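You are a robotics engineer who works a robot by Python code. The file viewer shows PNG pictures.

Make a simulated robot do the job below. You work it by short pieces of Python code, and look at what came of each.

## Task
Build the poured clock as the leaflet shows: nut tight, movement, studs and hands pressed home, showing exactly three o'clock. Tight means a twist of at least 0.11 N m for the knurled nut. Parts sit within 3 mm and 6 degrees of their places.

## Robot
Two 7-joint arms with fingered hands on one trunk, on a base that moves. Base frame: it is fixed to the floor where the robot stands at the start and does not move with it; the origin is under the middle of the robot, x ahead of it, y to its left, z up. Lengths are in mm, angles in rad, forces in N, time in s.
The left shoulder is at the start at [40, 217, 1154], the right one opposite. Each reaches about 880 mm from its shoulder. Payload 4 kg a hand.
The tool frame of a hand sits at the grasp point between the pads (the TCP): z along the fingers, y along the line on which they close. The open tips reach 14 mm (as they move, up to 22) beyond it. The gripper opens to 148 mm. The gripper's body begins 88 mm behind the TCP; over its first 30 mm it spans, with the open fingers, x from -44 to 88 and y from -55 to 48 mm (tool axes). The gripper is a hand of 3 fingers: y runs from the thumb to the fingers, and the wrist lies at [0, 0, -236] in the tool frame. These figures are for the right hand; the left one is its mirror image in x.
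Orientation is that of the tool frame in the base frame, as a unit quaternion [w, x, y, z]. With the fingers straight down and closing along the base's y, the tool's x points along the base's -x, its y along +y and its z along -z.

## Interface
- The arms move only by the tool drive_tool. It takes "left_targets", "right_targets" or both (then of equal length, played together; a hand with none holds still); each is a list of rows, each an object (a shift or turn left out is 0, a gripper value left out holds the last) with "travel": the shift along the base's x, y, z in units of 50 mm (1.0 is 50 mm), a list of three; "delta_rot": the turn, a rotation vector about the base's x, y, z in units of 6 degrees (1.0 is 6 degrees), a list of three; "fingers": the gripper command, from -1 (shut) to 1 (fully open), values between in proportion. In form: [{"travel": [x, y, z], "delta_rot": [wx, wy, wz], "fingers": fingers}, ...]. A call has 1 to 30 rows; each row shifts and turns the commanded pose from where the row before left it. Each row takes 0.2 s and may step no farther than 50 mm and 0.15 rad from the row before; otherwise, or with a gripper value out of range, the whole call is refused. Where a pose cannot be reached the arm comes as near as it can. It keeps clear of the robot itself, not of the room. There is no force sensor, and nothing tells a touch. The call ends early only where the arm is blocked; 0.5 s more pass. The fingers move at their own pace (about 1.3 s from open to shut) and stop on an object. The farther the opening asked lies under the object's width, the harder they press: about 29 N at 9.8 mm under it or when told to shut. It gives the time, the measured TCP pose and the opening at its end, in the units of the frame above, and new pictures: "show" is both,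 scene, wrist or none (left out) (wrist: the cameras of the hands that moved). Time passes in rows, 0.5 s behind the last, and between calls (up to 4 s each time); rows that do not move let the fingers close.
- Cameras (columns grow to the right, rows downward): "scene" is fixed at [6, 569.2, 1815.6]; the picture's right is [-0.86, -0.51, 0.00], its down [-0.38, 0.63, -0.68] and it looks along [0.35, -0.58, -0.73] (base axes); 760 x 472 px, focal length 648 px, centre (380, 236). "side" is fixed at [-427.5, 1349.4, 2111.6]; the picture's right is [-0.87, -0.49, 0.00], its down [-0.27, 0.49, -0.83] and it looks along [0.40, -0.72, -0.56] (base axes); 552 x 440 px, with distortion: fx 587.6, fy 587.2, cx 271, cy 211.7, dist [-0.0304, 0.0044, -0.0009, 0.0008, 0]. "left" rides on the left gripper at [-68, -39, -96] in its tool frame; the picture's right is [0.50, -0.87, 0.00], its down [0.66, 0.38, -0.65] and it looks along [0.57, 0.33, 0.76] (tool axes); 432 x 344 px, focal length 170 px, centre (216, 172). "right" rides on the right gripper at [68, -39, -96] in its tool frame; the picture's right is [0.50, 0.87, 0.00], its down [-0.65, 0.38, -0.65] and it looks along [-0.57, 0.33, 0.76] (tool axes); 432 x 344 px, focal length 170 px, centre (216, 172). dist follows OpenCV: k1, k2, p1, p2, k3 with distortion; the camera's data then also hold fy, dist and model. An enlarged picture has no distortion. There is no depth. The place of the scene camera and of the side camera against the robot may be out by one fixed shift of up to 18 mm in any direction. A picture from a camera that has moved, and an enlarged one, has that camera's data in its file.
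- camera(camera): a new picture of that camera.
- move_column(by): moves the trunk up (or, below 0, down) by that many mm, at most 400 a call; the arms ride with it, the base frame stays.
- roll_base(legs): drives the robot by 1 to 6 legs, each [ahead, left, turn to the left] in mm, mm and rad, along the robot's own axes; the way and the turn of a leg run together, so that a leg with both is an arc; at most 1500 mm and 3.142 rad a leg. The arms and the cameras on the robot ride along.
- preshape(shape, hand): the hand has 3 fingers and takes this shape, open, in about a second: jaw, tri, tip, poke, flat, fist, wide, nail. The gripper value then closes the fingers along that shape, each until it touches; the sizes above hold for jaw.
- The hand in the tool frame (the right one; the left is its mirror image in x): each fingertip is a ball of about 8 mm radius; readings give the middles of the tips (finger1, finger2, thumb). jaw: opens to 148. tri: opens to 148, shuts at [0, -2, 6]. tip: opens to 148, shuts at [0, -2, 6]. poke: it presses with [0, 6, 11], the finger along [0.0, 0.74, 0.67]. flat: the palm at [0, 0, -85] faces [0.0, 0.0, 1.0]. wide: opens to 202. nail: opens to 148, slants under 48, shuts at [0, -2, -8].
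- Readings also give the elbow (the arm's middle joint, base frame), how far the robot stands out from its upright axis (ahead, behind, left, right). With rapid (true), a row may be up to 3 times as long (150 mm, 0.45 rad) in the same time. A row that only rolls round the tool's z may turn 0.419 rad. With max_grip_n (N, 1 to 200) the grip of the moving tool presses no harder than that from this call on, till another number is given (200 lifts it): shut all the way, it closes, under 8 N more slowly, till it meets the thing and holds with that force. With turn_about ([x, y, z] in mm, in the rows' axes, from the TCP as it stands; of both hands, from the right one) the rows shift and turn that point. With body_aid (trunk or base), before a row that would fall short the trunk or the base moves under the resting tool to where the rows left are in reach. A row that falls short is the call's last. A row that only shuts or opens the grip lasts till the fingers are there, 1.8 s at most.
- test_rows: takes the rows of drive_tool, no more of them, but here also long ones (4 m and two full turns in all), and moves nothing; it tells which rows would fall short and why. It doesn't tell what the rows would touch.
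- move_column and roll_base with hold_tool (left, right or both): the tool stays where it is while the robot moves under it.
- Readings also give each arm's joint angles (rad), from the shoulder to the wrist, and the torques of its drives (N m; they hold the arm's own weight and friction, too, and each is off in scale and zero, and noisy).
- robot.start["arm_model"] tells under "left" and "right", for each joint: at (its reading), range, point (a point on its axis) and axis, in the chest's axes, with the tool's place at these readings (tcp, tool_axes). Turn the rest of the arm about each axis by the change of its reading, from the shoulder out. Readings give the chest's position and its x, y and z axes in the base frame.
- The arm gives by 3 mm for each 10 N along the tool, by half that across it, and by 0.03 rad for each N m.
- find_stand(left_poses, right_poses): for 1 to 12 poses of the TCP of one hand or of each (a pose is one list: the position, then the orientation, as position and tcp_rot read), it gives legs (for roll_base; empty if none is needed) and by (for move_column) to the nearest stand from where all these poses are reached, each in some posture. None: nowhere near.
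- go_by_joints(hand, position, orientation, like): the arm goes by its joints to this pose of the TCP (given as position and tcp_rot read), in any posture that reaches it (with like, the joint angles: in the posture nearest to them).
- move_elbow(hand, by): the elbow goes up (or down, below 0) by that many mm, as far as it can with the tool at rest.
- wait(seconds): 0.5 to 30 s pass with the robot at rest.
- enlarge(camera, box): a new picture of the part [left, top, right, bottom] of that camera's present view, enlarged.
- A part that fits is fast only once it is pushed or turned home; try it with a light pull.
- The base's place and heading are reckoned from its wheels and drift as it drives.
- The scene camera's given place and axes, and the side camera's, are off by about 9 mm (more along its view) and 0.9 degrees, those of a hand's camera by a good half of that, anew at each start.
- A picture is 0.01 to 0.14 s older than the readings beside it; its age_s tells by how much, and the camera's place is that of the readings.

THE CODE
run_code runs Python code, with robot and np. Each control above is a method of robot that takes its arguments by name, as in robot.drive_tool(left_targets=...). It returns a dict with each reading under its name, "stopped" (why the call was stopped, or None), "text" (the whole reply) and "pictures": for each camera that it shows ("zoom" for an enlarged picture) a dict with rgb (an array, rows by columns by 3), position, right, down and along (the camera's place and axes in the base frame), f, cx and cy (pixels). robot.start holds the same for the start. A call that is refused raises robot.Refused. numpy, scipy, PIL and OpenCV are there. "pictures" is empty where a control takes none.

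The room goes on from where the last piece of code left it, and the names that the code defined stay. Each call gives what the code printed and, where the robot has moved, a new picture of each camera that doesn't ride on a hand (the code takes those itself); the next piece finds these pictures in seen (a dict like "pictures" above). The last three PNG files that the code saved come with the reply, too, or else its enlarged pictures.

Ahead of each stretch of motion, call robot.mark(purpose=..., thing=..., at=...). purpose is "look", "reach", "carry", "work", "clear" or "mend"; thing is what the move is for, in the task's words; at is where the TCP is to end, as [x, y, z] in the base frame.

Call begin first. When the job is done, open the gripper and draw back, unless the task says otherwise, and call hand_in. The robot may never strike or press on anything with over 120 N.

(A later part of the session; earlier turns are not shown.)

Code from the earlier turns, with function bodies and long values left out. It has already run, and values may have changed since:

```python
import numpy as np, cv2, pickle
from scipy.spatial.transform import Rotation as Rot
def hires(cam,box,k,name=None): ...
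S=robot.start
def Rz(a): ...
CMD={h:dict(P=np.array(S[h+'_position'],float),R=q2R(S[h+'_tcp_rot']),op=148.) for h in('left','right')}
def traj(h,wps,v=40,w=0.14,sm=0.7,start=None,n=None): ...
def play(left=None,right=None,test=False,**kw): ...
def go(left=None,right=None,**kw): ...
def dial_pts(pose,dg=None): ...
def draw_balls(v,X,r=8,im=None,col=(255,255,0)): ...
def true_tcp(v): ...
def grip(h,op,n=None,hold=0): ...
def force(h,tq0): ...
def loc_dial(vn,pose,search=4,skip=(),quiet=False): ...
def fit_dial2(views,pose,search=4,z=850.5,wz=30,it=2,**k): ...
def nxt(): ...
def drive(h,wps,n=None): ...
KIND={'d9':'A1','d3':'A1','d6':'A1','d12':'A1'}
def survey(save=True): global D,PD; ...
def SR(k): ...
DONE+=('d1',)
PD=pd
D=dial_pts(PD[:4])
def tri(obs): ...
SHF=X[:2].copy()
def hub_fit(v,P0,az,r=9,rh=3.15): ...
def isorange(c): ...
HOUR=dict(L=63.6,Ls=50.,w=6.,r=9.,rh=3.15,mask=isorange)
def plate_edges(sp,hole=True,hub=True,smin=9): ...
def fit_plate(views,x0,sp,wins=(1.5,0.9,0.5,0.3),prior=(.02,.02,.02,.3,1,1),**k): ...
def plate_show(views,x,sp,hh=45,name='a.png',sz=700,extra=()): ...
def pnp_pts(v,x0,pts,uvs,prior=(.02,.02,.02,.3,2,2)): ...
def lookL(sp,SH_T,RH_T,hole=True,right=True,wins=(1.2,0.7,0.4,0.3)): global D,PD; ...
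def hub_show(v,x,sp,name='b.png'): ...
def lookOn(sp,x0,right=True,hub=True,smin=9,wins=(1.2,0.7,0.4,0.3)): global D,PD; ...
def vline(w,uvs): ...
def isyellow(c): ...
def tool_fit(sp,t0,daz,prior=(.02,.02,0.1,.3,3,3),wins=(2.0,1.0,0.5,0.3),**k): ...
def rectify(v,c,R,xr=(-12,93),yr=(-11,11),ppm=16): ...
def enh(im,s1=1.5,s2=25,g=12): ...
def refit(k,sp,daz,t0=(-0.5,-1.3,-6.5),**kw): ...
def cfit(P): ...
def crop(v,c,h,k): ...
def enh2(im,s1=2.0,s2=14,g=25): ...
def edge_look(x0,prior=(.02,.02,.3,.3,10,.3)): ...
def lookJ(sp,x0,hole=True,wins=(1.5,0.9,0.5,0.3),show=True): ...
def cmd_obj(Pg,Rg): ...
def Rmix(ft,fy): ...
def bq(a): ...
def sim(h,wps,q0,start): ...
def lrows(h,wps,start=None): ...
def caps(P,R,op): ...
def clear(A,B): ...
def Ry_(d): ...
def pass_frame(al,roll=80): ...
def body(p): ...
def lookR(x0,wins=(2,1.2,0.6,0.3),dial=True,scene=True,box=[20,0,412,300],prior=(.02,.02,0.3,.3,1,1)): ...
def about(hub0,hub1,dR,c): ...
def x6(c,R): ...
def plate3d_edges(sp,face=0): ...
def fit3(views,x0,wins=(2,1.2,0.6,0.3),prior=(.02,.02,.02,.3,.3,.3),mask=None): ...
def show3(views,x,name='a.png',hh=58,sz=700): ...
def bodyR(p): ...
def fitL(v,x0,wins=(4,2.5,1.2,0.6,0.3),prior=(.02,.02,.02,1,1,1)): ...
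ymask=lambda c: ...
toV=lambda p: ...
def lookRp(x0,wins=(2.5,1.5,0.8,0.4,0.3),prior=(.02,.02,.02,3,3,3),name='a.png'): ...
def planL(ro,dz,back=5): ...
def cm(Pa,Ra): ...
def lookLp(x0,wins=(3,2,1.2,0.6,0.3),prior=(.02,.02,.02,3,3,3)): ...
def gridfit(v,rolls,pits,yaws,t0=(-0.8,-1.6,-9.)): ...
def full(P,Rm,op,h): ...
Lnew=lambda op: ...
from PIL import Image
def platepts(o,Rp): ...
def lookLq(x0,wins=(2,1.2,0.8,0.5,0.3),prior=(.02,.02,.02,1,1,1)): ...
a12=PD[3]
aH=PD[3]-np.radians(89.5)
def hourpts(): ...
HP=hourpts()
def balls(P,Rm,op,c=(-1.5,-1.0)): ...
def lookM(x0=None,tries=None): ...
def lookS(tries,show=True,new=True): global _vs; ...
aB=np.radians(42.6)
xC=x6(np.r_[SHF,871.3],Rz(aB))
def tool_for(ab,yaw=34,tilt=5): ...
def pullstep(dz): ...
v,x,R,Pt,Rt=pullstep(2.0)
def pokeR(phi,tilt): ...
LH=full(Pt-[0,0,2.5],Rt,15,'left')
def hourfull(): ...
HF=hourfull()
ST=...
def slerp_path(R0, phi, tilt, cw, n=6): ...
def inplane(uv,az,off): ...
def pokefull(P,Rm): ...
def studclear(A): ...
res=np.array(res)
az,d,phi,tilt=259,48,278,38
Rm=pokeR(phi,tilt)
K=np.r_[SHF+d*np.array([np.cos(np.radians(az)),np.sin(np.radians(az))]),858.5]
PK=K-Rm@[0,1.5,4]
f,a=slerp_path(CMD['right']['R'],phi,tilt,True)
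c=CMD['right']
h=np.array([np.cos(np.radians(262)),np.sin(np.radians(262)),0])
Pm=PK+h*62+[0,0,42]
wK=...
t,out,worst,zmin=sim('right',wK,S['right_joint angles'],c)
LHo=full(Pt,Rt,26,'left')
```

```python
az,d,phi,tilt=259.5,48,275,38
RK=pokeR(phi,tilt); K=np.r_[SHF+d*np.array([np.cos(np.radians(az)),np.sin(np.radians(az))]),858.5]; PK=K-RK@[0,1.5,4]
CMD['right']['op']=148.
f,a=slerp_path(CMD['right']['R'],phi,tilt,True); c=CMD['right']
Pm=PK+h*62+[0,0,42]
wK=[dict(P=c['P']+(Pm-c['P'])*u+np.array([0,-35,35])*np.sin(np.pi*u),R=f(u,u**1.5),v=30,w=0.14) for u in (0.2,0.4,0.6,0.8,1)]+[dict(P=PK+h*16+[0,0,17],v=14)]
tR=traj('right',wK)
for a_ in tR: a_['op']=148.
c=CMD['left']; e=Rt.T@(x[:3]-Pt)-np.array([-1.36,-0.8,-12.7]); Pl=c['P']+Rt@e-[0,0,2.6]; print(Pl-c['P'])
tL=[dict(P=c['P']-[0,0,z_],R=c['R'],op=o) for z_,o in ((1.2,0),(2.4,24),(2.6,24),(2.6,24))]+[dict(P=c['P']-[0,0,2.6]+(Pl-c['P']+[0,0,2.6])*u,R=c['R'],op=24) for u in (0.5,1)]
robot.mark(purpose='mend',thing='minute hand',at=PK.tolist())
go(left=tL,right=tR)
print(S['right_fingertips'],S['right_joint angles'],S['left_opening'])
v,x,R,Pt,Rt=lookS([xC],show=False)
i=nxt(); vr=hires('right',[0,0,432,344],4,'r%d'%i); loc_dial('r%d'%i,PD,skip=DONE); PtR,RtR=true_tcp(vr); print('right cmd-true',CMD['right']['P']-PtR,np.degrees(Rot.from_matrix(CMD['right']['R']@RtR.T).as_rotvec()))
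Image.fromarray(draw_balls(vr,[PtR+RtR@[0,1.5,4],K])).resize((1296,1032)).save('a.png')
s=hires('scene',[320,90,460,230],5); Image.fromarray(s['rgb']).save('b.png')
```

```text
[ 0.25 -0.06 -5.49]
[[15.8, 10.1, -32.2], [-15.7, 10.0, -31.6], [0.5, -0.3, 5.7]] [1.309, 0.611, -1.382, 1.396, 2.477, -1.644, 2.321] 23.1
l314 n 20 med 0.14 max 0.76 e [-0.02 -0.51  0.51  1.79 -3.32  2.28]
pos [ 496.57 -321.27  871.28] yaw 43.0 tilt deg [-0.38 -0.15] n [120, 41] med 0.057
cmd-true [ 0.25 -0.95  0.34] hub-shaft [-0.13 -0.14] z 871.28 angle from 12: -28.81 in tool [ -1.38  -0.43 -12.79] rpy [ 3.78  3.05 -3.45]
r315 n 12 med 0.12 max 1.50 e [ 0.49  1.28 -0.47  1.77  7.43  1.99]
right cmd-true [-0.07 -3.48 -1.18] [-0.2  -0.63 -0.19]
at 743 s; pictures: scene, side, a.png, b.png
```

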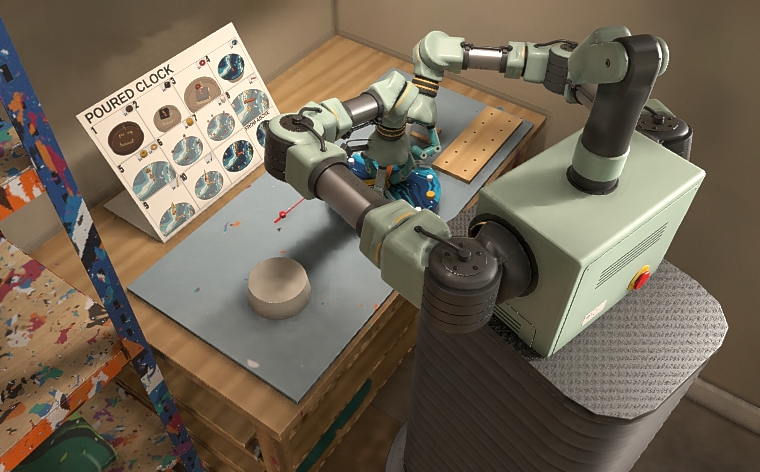

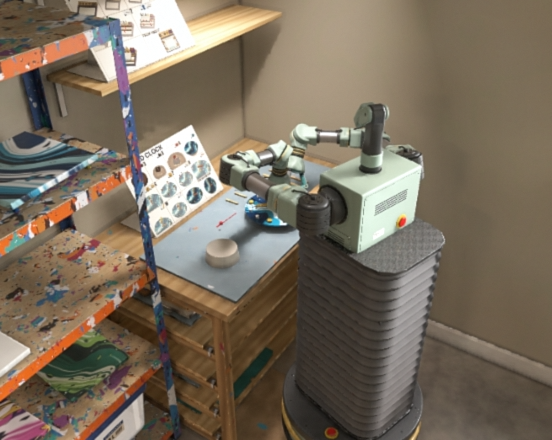

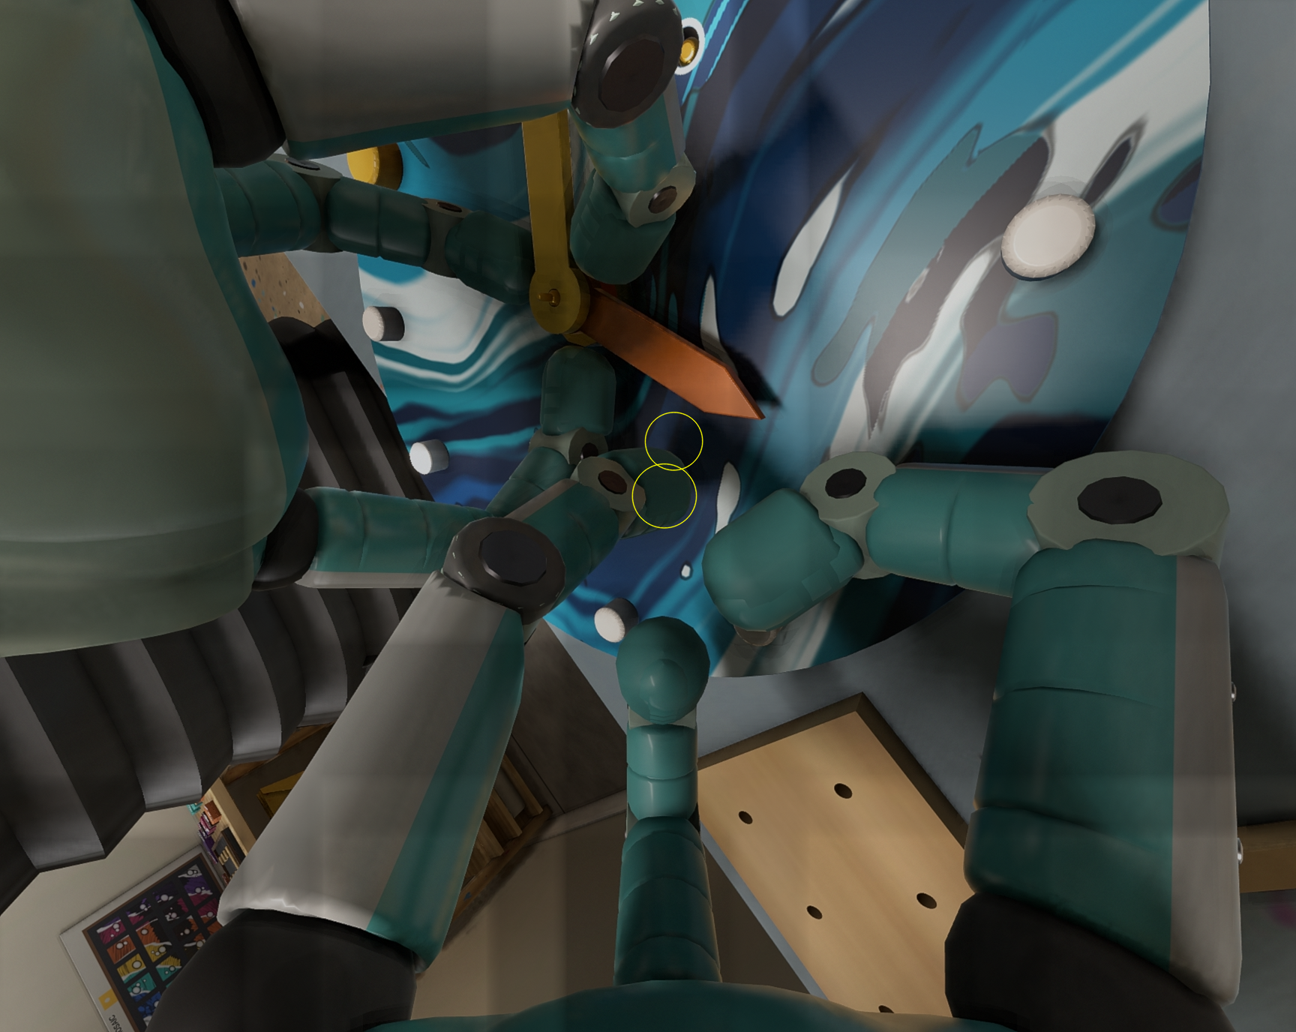

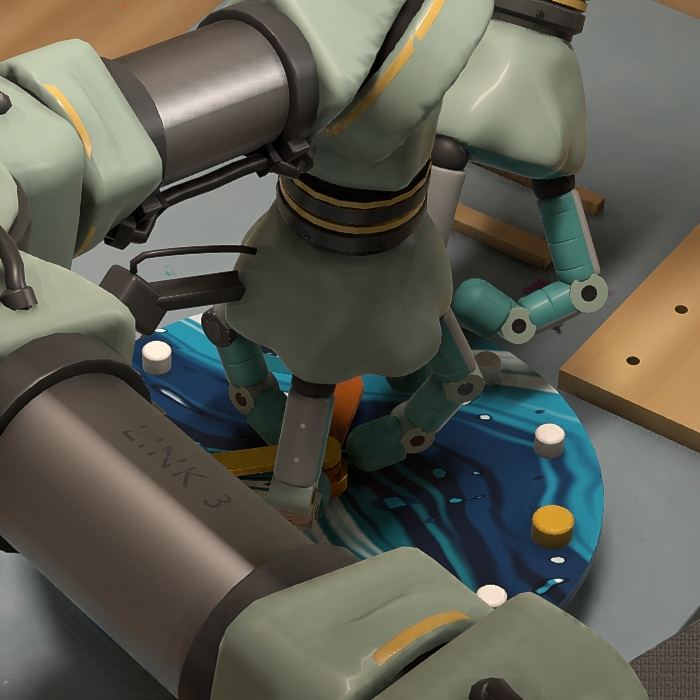

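```python
dK=CMD['right']['P']-PtR; dRk=CMD['right']['R']@RtR.T
grip('left',0,n=22,hold=1); print(S['left_opening'],S['left_fingertips'])
tqR=np.array(S['right_joint torques'])
Rc_=dRk@RK
t=traj('right',[dict(P=PK+dK+[0,0,6],R=Rc_,v=8),dict(P=PK+dK,v=4),dict(P=PK+dK-[0,0,5],v=2.5)],sm=0.5)
for a_ in t: a_['op']=148.
drive('right',t,n=200)
def lookK(show=True):
    i=nxt(); vr=hires('right',[0,0,432,344],4,'r%d'%i); loc_dial('r%d'%i,PD,skip=DONE); PtR,RtR=true_tcp(vr); A=pokefull(PtR,RtR)
    print('right cmd-true',CMD['right']['P']-PtR,'vs free',dK,'F',force('right',tqR),'ball-K',PtR+RtR@[0,1.5,4]-K,'tips',S['right_fingertips'],'studs %.1f hour %.1f'%(studclear(A),clear(A,HF)))
    if show: Image.fromarray(vr['rgb']).resize((1296,1032)).save('c.png')
    return vr,PtR,RtR
vr,PtR,RtR=lookK()
v,x,R,Pt,Rt=lookS([xC])
```

```text
12.8 [[-10.1, 7.7, -8.8], [11.0, 5.9, -7.7], [0.6, -13.8, -8.8]]
r316 n 14 med 0.07 max 0.36 e [-0.45  1.81  1.5   1.73  5.12  4.03]
right cmd-true [ 0.7  -2.43 -4.01] vs free [-0.07 -3.48 -1.18] F [-3.88 -1.68  6.01] ball-K [-0.75 -1.04 -2.17] tips [[15.8, 10.1, -32.2], [-15.7, 10.0, -31.6], [-0.4, -1.3, 5.9]] studs 4.7 hour 6.5
l317 n 14 med 0.14 max 0.84 e [-0.54 -0.11  0.04  3.38 -0.12  3.2 ]
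pos [ 496.2  -321.15  871.32] yaw 42.0 tilt deg [-1.11 -4.35] n [68, 26] med 0.052
cmd-true [ 0.08 -0.12 -2.86] hub-shaft [-0.5  -0.01] z 871.32 angle from 12: -27.74 in tool [-2.18  0.59 -9.7 ] rpy [ 0.35  0.51 -4.7 ]
at 746 s; pictures: scene, side, c.png, b.png, a.png
```

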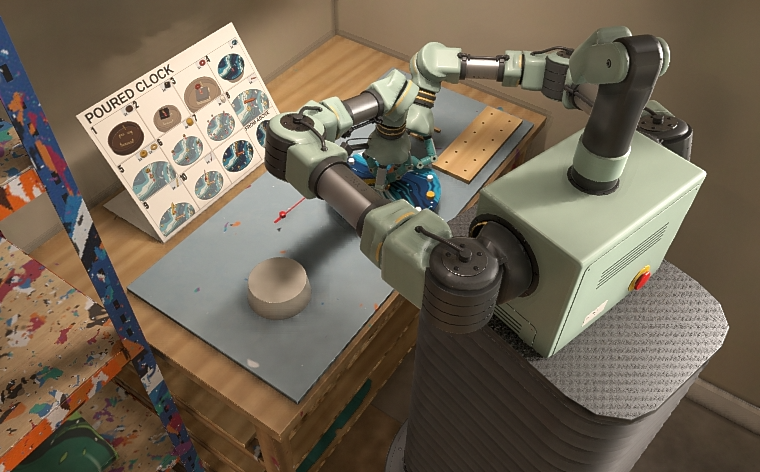

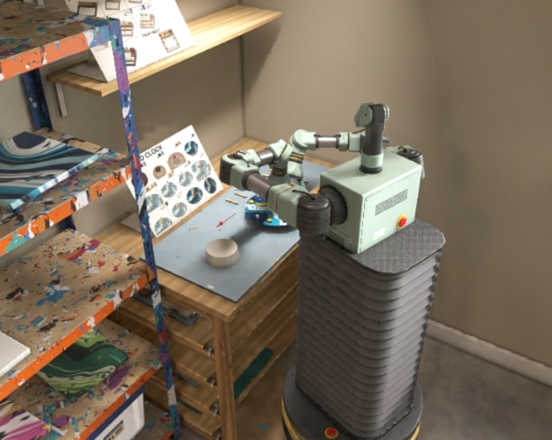

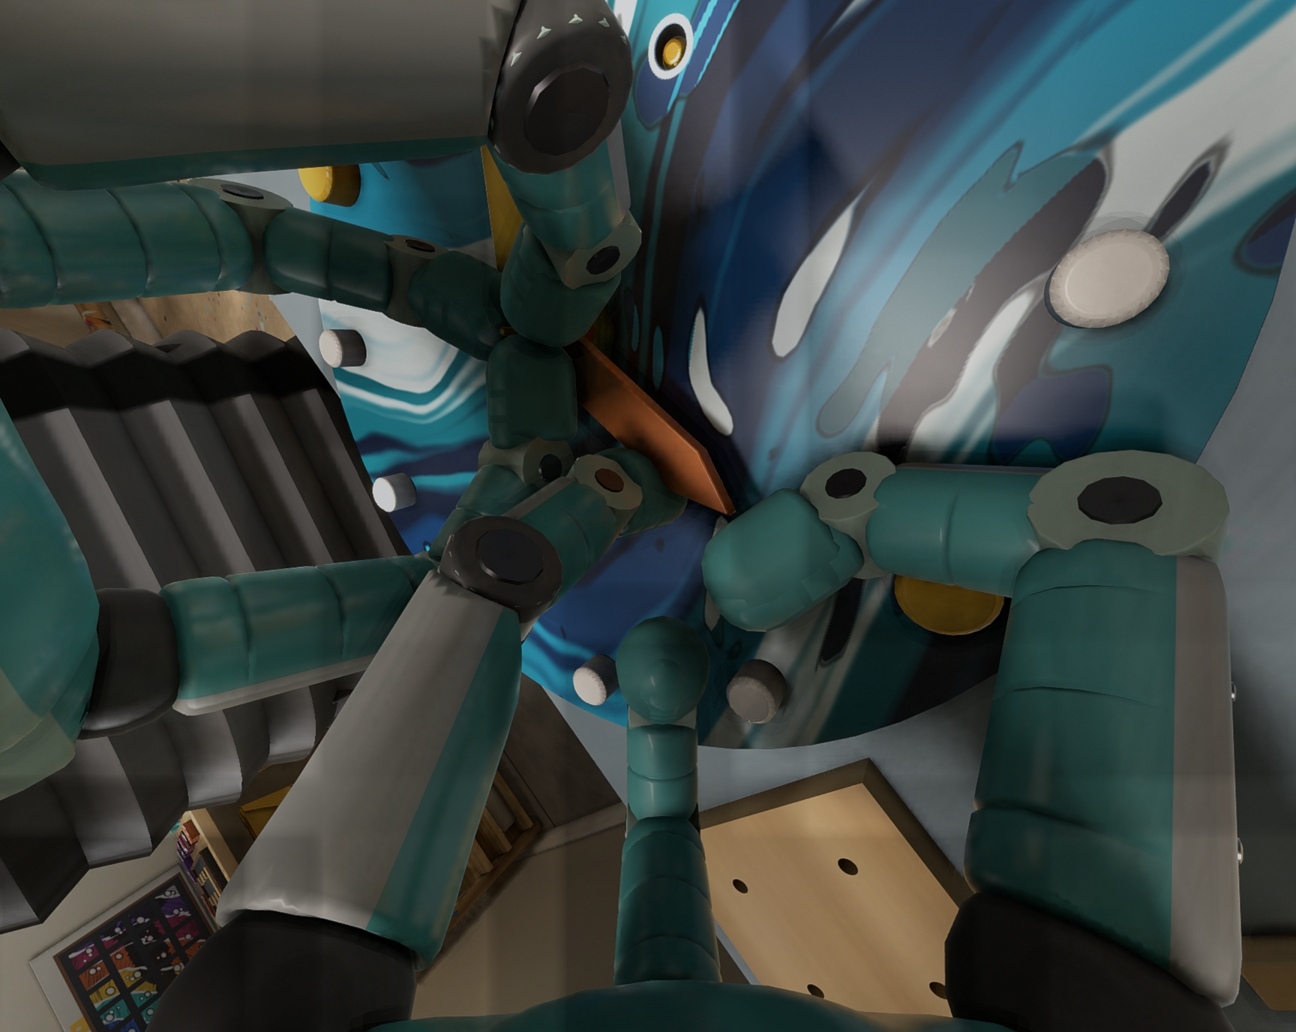

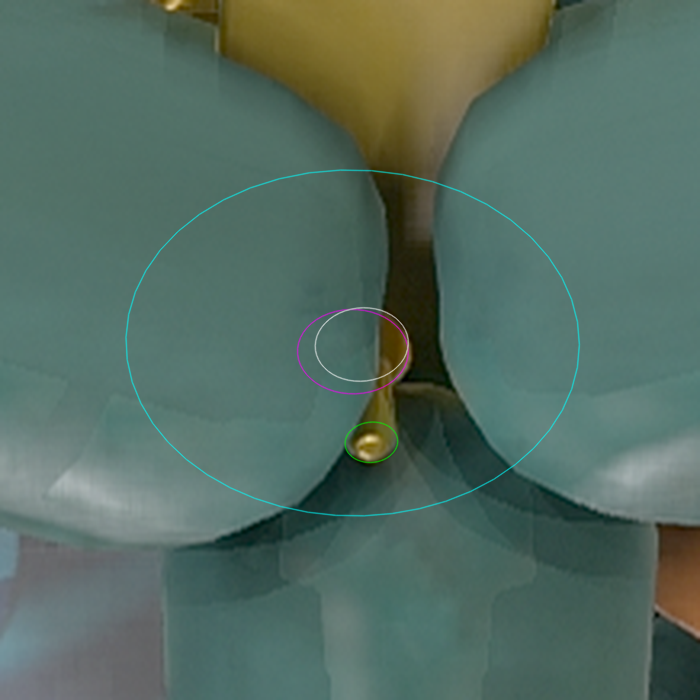

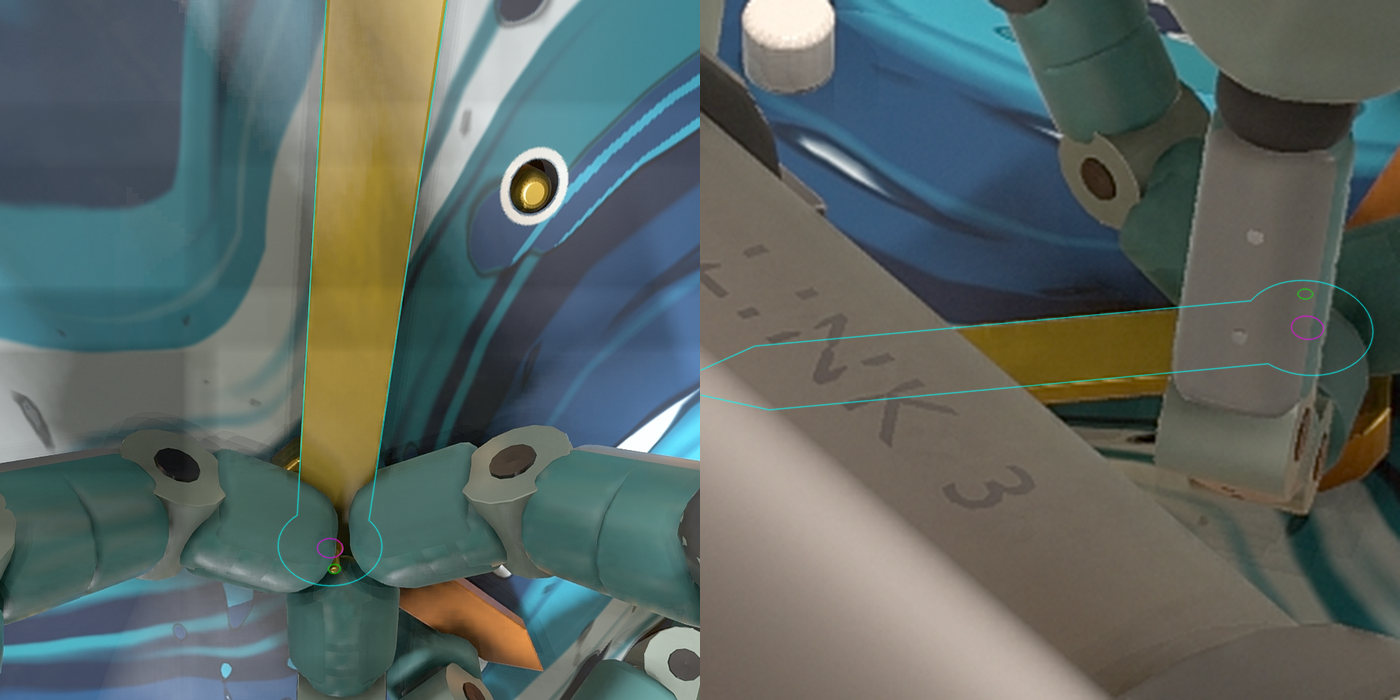

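```python
print(S['left_opening'],S['left_fingertips'])
c=CMD['left']
drive('left',[dict(P=c['P']+[0,0,2.5],R=c['R'],op=20),dict(P=c['P']+[0,0,3.0],R=c['R'],op=20)],n=5)
v,x,R,Pt,Rt=lookS([xC,x6(np.r_[SHF,870.4],Rz(aB))]); print(S['left_opening'])
vr,PtR,RtR=lookK()
```

```text
8.7 [[-8.9, 5.0, -9.8], [7.0, 1.9, -10.6], [0.2, -11.0, -9.3]]
l318 n 15 med 0.18 max 1.29 e [-1.11  0.15 -0.18 -6.39 -0.24  5.51]
pos [ 497.01 -320.89  873.73] yaw 42.0 tilt deg [-5.34  3.7 ] n [91, 23] med 0.046
pos [ 497.   -320.91  873.71] yaw 42.0 tilt deg [-5.14  3.75] n [93, 22] med 0.052
cmd-true [ 0.64  0.61 -0.05] hub-shaft [0.31 0.25] z 873.73 angle from 12: -27.81 in tool [ -3.36  -0.72 -11.85] rpy [ 2.93  8.94 -4.29]
19.9
r319 n 14 med 0.14 max 0.73 e [-2.3  -0.11  1.99 -2.07  3.38 -1.16]
right cmd-true [ 1.91 -0.45 -3.75] vs free [-0.07 -3.48 -1.18] F [ 0.56 -0.7   4.88] ball-K [-1.94 -3.04 -2.43] tips [[15.8, 10.1, -32.2], [-15.7, 10.0, -31.6], [-0.4, -1.3, 5.9]] studs 3.2 hour 8.2
at 773 s; pictures: scene, side, b.png, a.png, c.png
```

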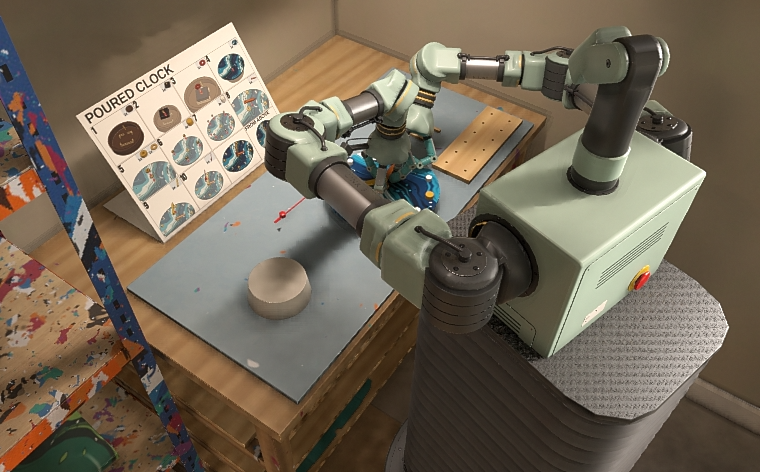

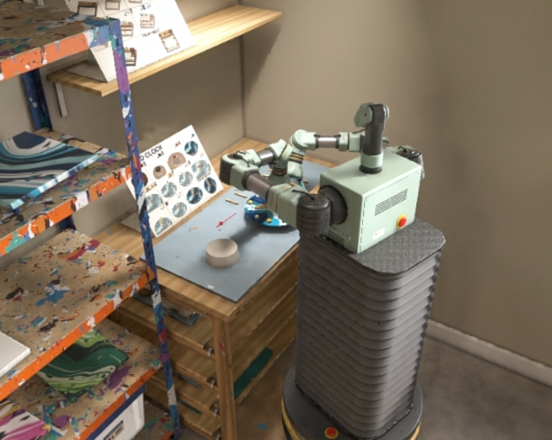

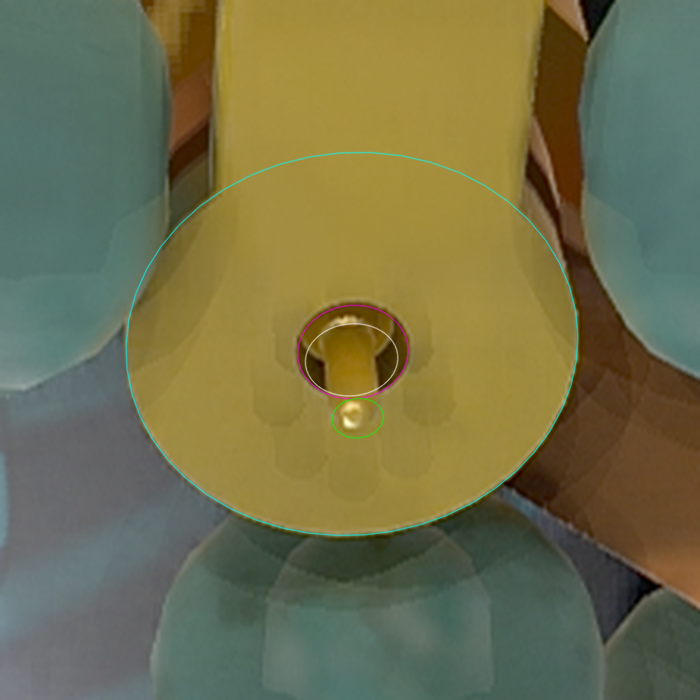

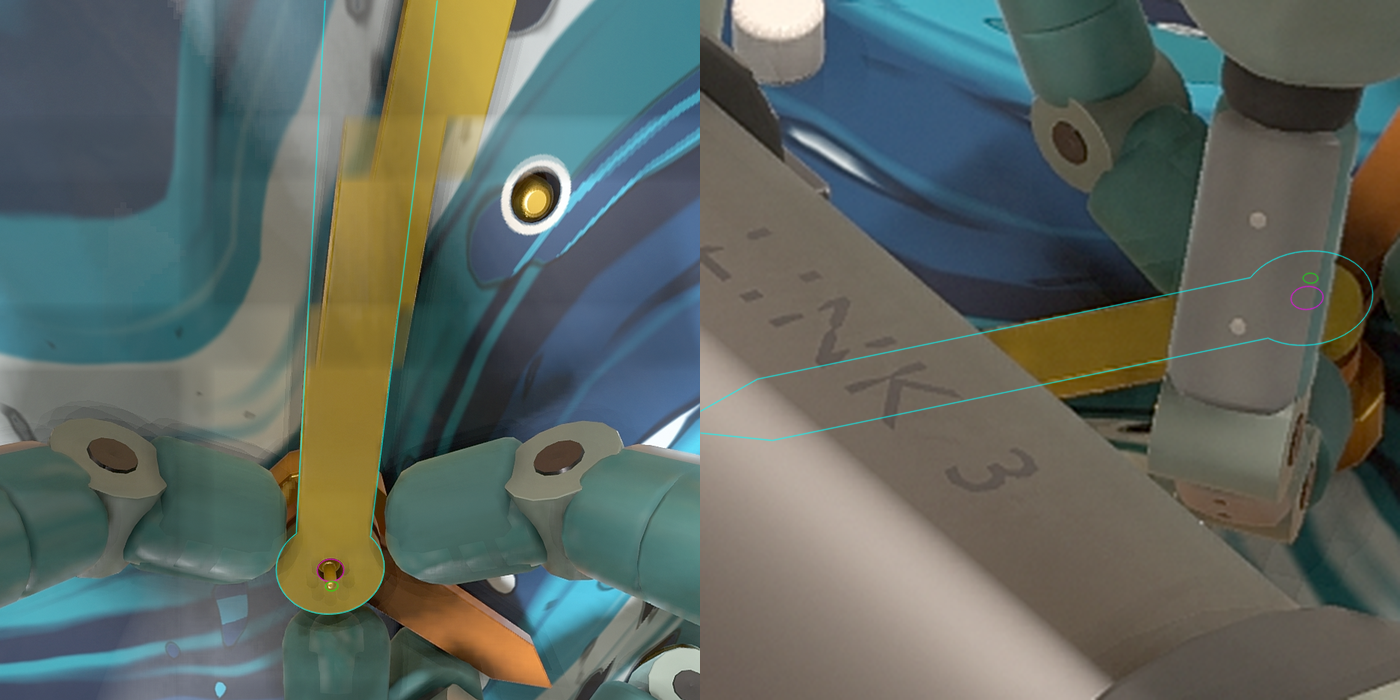

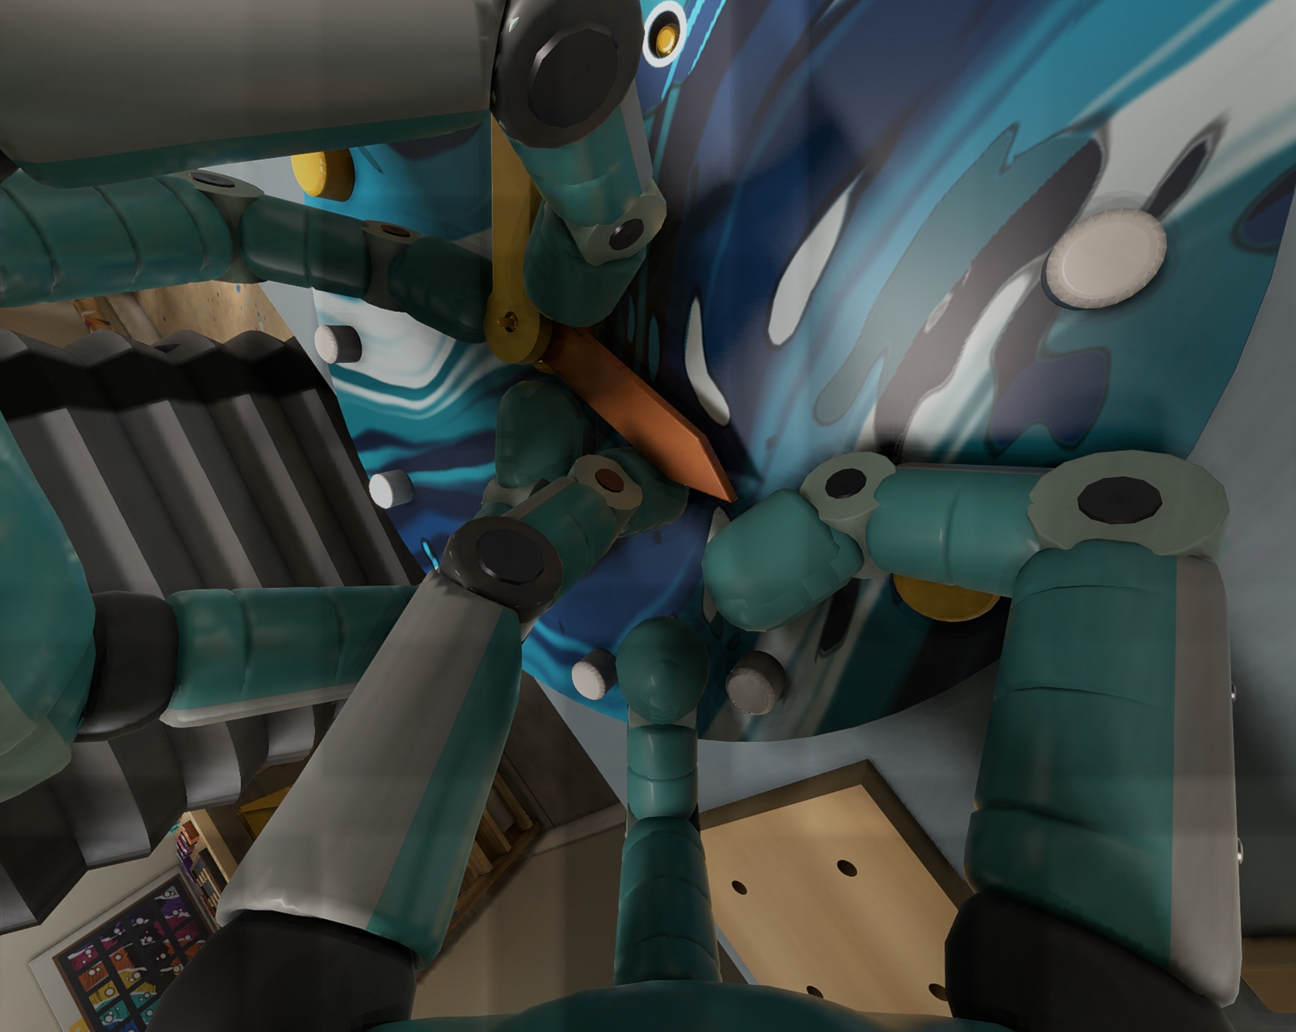

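```python
tr=[x6(np.r_[SHF,873.6],Rz(np.radians(a_))@Ry_(6.5)) for a_ in (26,30,34,38,42,46,50)]
v,x,R,Pt,Rt=lookS(tr); print(S['left_opening'])
survey()
```

```text
l320 n 16 med 0.10 max 0.58 e [-1.34 -2.25 -0.82 -6.19  2.98 -8.28]
pos [ 496.58 -321.9   872.38] yaw 25.9 tilt deg [-6.59  3.89] n [67, 14] med 0.045
pos [ 496.97 -321.44  873.13] yaw 30.8 tilt deg [-5.78  3.49] n [66, 7] med 0.020
pos [ 496.94 -321.47  873.12] yaw 34.8 tilt deg [-5.62  3.25] n [64, 12] med 0.030
pos [ 496.86 -321.57  872.89] yaw 38.3 tilt deg [-6.27  3.87] n [65, 7] med 0.027
pos [ 496.68 -321.86  872.93] yaw 43.7 tilt deg [-2.81  1.98] n [85, 9] med 0.048
pos [ 496.47 -322.01  872.12] yaw 43.6 tilt deg [-7.5   4.93] n [98, 20] med 0.064
pos [ 497.08 -321.28  873.37] yaw 49.3 tilt deg [-5.87  2.88] n [64, 19] med 0.028
cmd-true [1.92 2.3  0.46] hub-shaft [-0.23 -0.87] z 872.12 angle from 12: -29.41 in tool [ -4.09  -1.14 -10.72] rpy [ 2.38 11.05 -1.8 ]
19.9
dial [ 499.24 -317.4   850.47] [14.9   0.33 -0.13] [8]
{'d9': 9.77, 'd3': 9.7, 'd6': 9.5, 'd12': 9.7, 'd2': 8.26, 'd7': 9.98, 'd11': 9.7, 'd10': 9.7, 'd8': 9.55, 'd4': 8.37, 'd5': 9.54, 'd1': 9.45}
at 792 s; pictures: b.png, a.png, c.png
```

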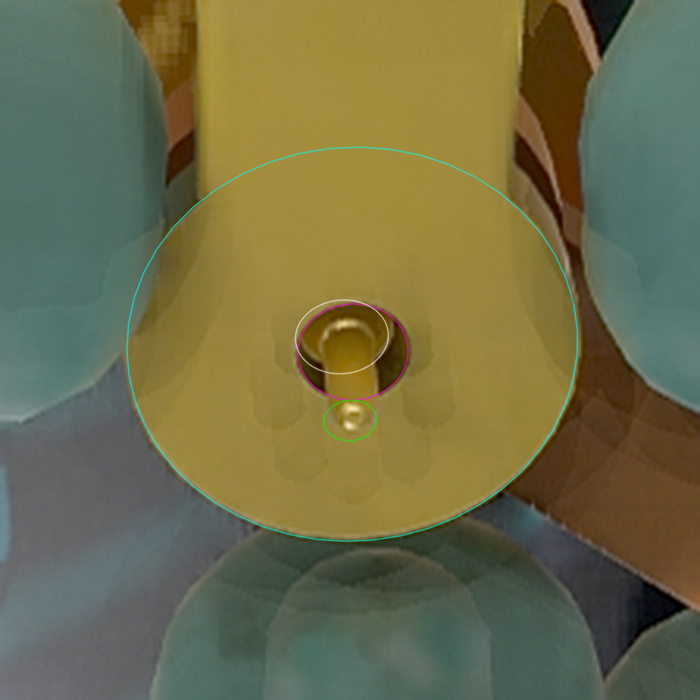

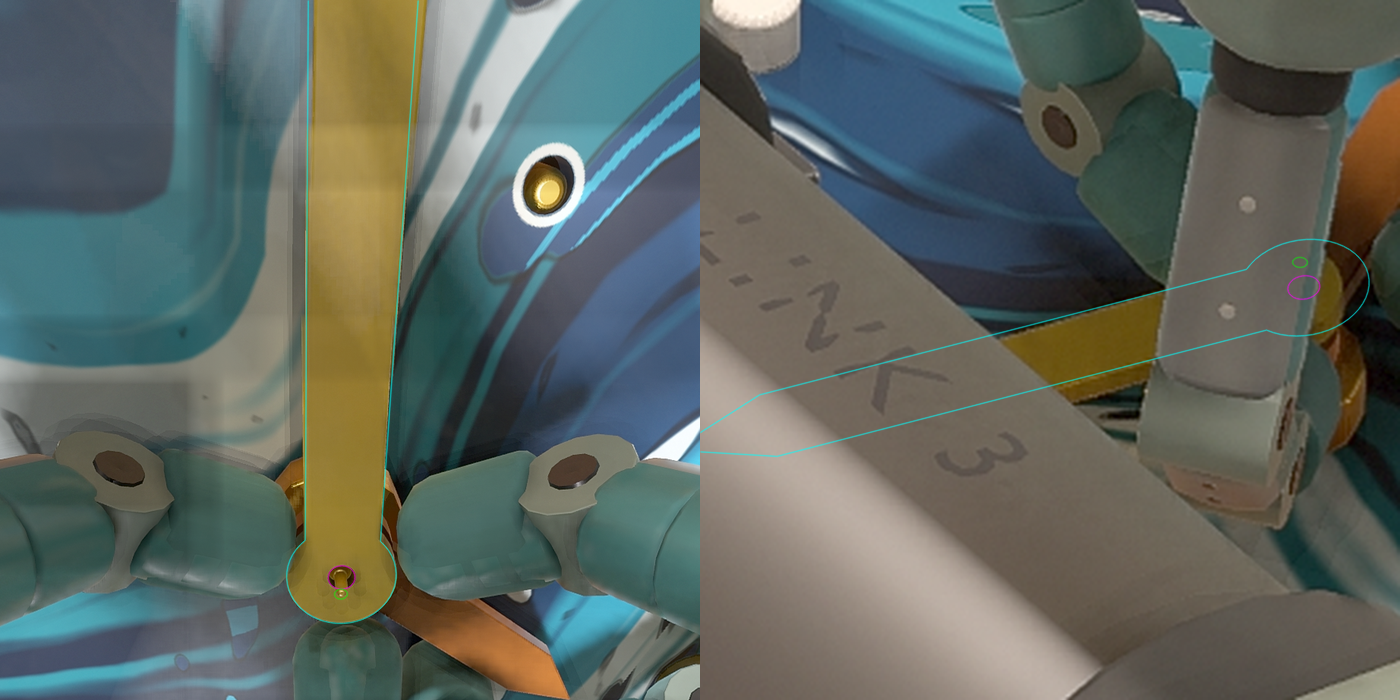

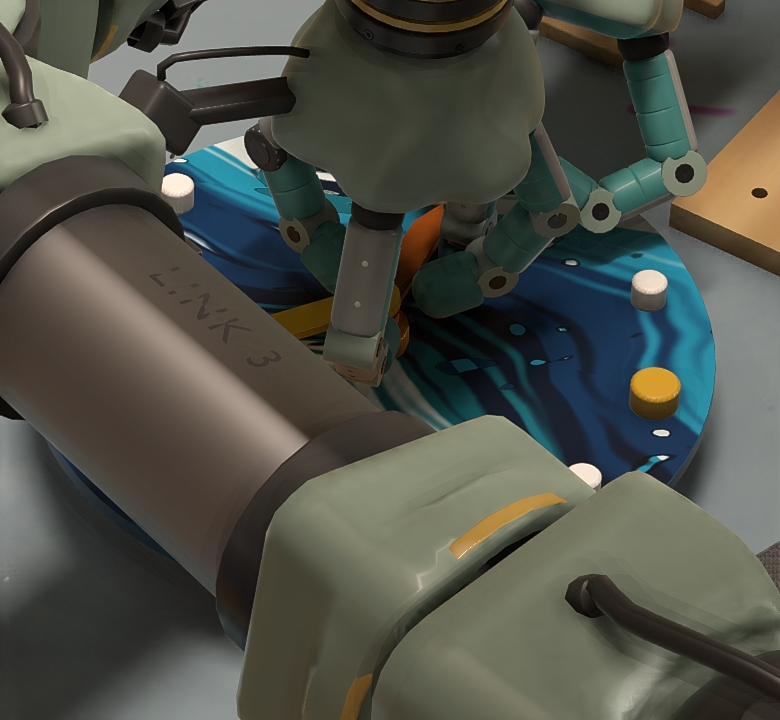

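```python
c=CMD['right']; PR2=PK+dK+h*100+[0,0,55]
t=traj('right',[dict(P=c['P']+[0,0,9],v=5),dict(P=PK+dK+h*12+[0,0,22],v=12),dict(P=PR2,v=28)],sm=0.5)
for a_ in t: a_['op']=148.
robot.mark(purpose='clear',thing='dial',at=PR2.tolist())
go(right=t)
p1=robot.enlarge(camera='left',box=[140,40,320,220]); t1=p1.get('time'); print(p1['text'][:200])
p2=robot.enlarge(camera='left',box=[140,40,320,220]); print(p2['text'][:200])
a,b=p1['pictures']['zoom']['rgb'],p2['pictures']['zoom']['rgb']
Image.fromarray(np.hstack([a,b,(128+(a.astype(float)-b)).clip(0,255).astype(np.uint8)])).save('a.png')
```

```text
1.91 times; it has an f, cx and cy of its own
1.91 times; it has an f, cx and cy of its own
at 794 s; pictures: scene, side, a.png
```

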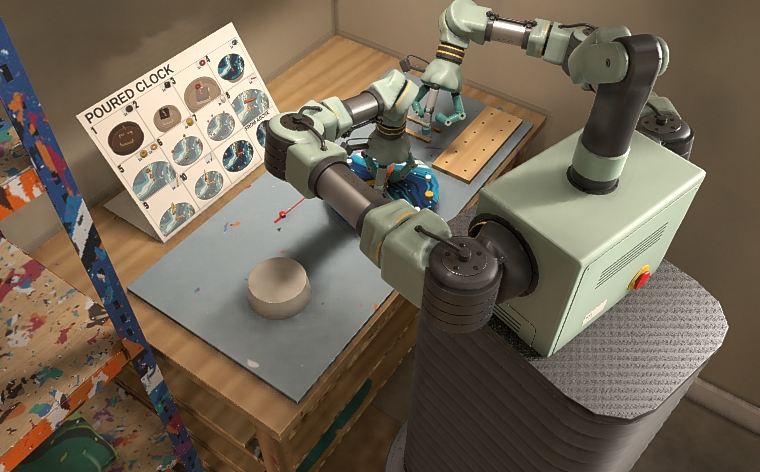

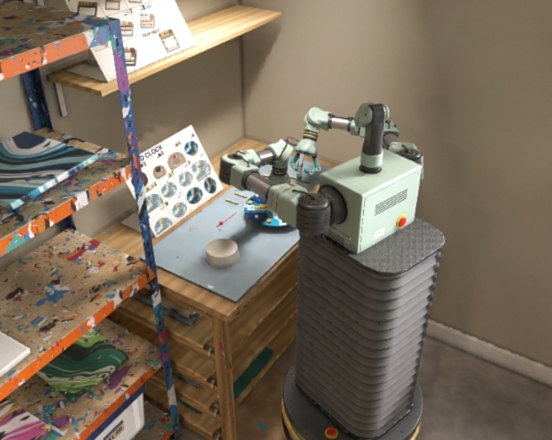

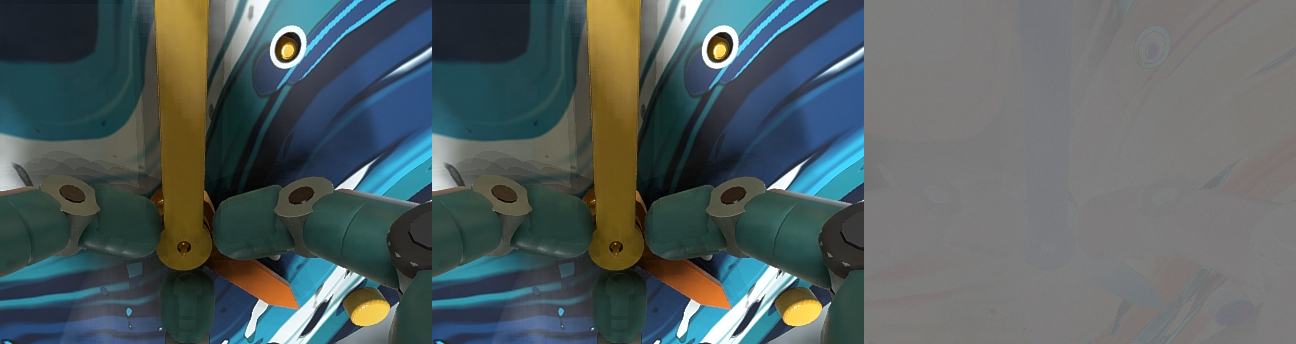

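```python
PD_old=PD.copy(); SHF_old=SHF.copy()
s=hires('scene',[320,130,450,250],6,'sv%d'%nxt())
pd=PD.copy(); pd[:2]+=[2.2,3.2]
for _ in range(2):
    pd,res,n=fit_dial2([s],pd,z=850.47,skip=DONE); print(pd[:3],np.degrees(pd[3:]),n)
Image.fromarray(s['rgb']).save('a.png')
```

```text
[ 499.33 -317.42  850.47] [14.95  0.   -0.03] [8]
[ 499.33 -317.42  850.47] [14.95  0.01 -0.02] [8]
at 794 s; pictures: a.png
```

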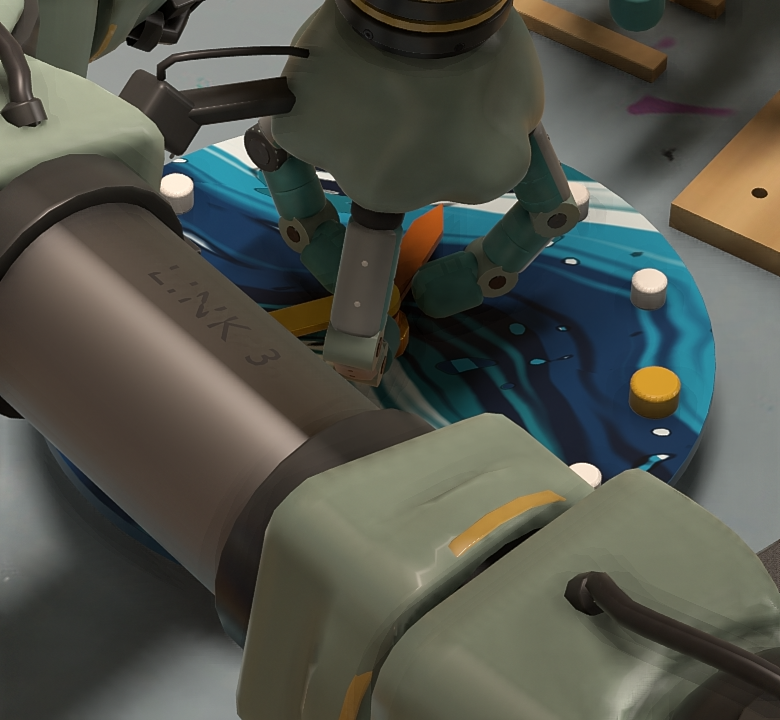

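```python
def setdial(pd):
    global PD,D,SHF,a12,aH,HP,HF
    loc=Rz(-PD_old[3])[:2,:2]@(SHF_old-PD_old[:2]); PD=np.r_[pd[:4],0,0]; D=dial_pts(PD[:4]); SHF=PD[:2]+Rz(PD[3])[:2,:2]@loc; a12=PD[3]; aH=a12-np.radians(89.5); HP=hourpts(); HF=hourfull()
setdial(pd); print(SHF)
def views3():
    i=nxt(); v=hires('left',[20,0,412,270],5,'l%d'%i); s=hires('scene',[335,140,435,215],6,'sc%d'%i); r=hires('right',[60,0,412,250],4,'r%d'%i)
    loc_dial('l%d'%i,PD,skip=DONE); loc_dial('r%d'%i,PD,skip=DONE); return v,s,r
v,s,vr=views3(); _vs=(v,s)
tr=[x6(np.r_[SHF,873.3],Rz(np.radians(a_))@Ry_(7)) for a_ in (42,44.5,47)]
v,x,R,Pt,Rt=lookS(tr,new=False)
xh,Rh=fit_plate([v,vr],x6(np.r_[SHF,865.4],Rz(aH)),HOUR,hole=False,hub=False,smin=15,prior=(1,1,0.1,.3,1,1)); print('hour from 12',np.degrees(a12-xh[3]))
Image.fromarray(vr['rgb']).save('c.png')
```

```text
[ 498.95 -317.99]
l323 n 19 med 0.07 max 0.56 e [-0.37  0.13 -0.48 -0.34  0.26 -0.29]
r323 n 18 med 0.06 max 0.90 e [-0.72  1.62  0.22  0.45  0.58 -0.52]
pos [ 499.18 -318.33  873.23] yaw 46.5 tilt deg [-5.57  3.64] n [124, 28] med 0.039
pos [ 499.19 -318.32  873.24] yaw 46.5 tilt deg [-5.61  3.67] n [124, 28] med 0.035
pos [ 499.19 -318.33  873.23] yaw 46.5 tilt deg [-5.56  3.7 ] n [124, 28] med 0.032
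cmd-true [ 0.09 -0.09  0.75] hub-shaft [ 0.24 -0.33] z 873.23 angle from 12: -31.51 in tool [ -5.61  -1.85 -12.03] rpy [3.21 9.04 0.51]
pos [ 498.95 -317.99  863.55] yaw -75.2 tilt deg [  2.83 -29.21] n [10, 3] med 0.095
hour from 12 90.17220502911867
at 794 s; pictures: b.png, a.png, c.png
```

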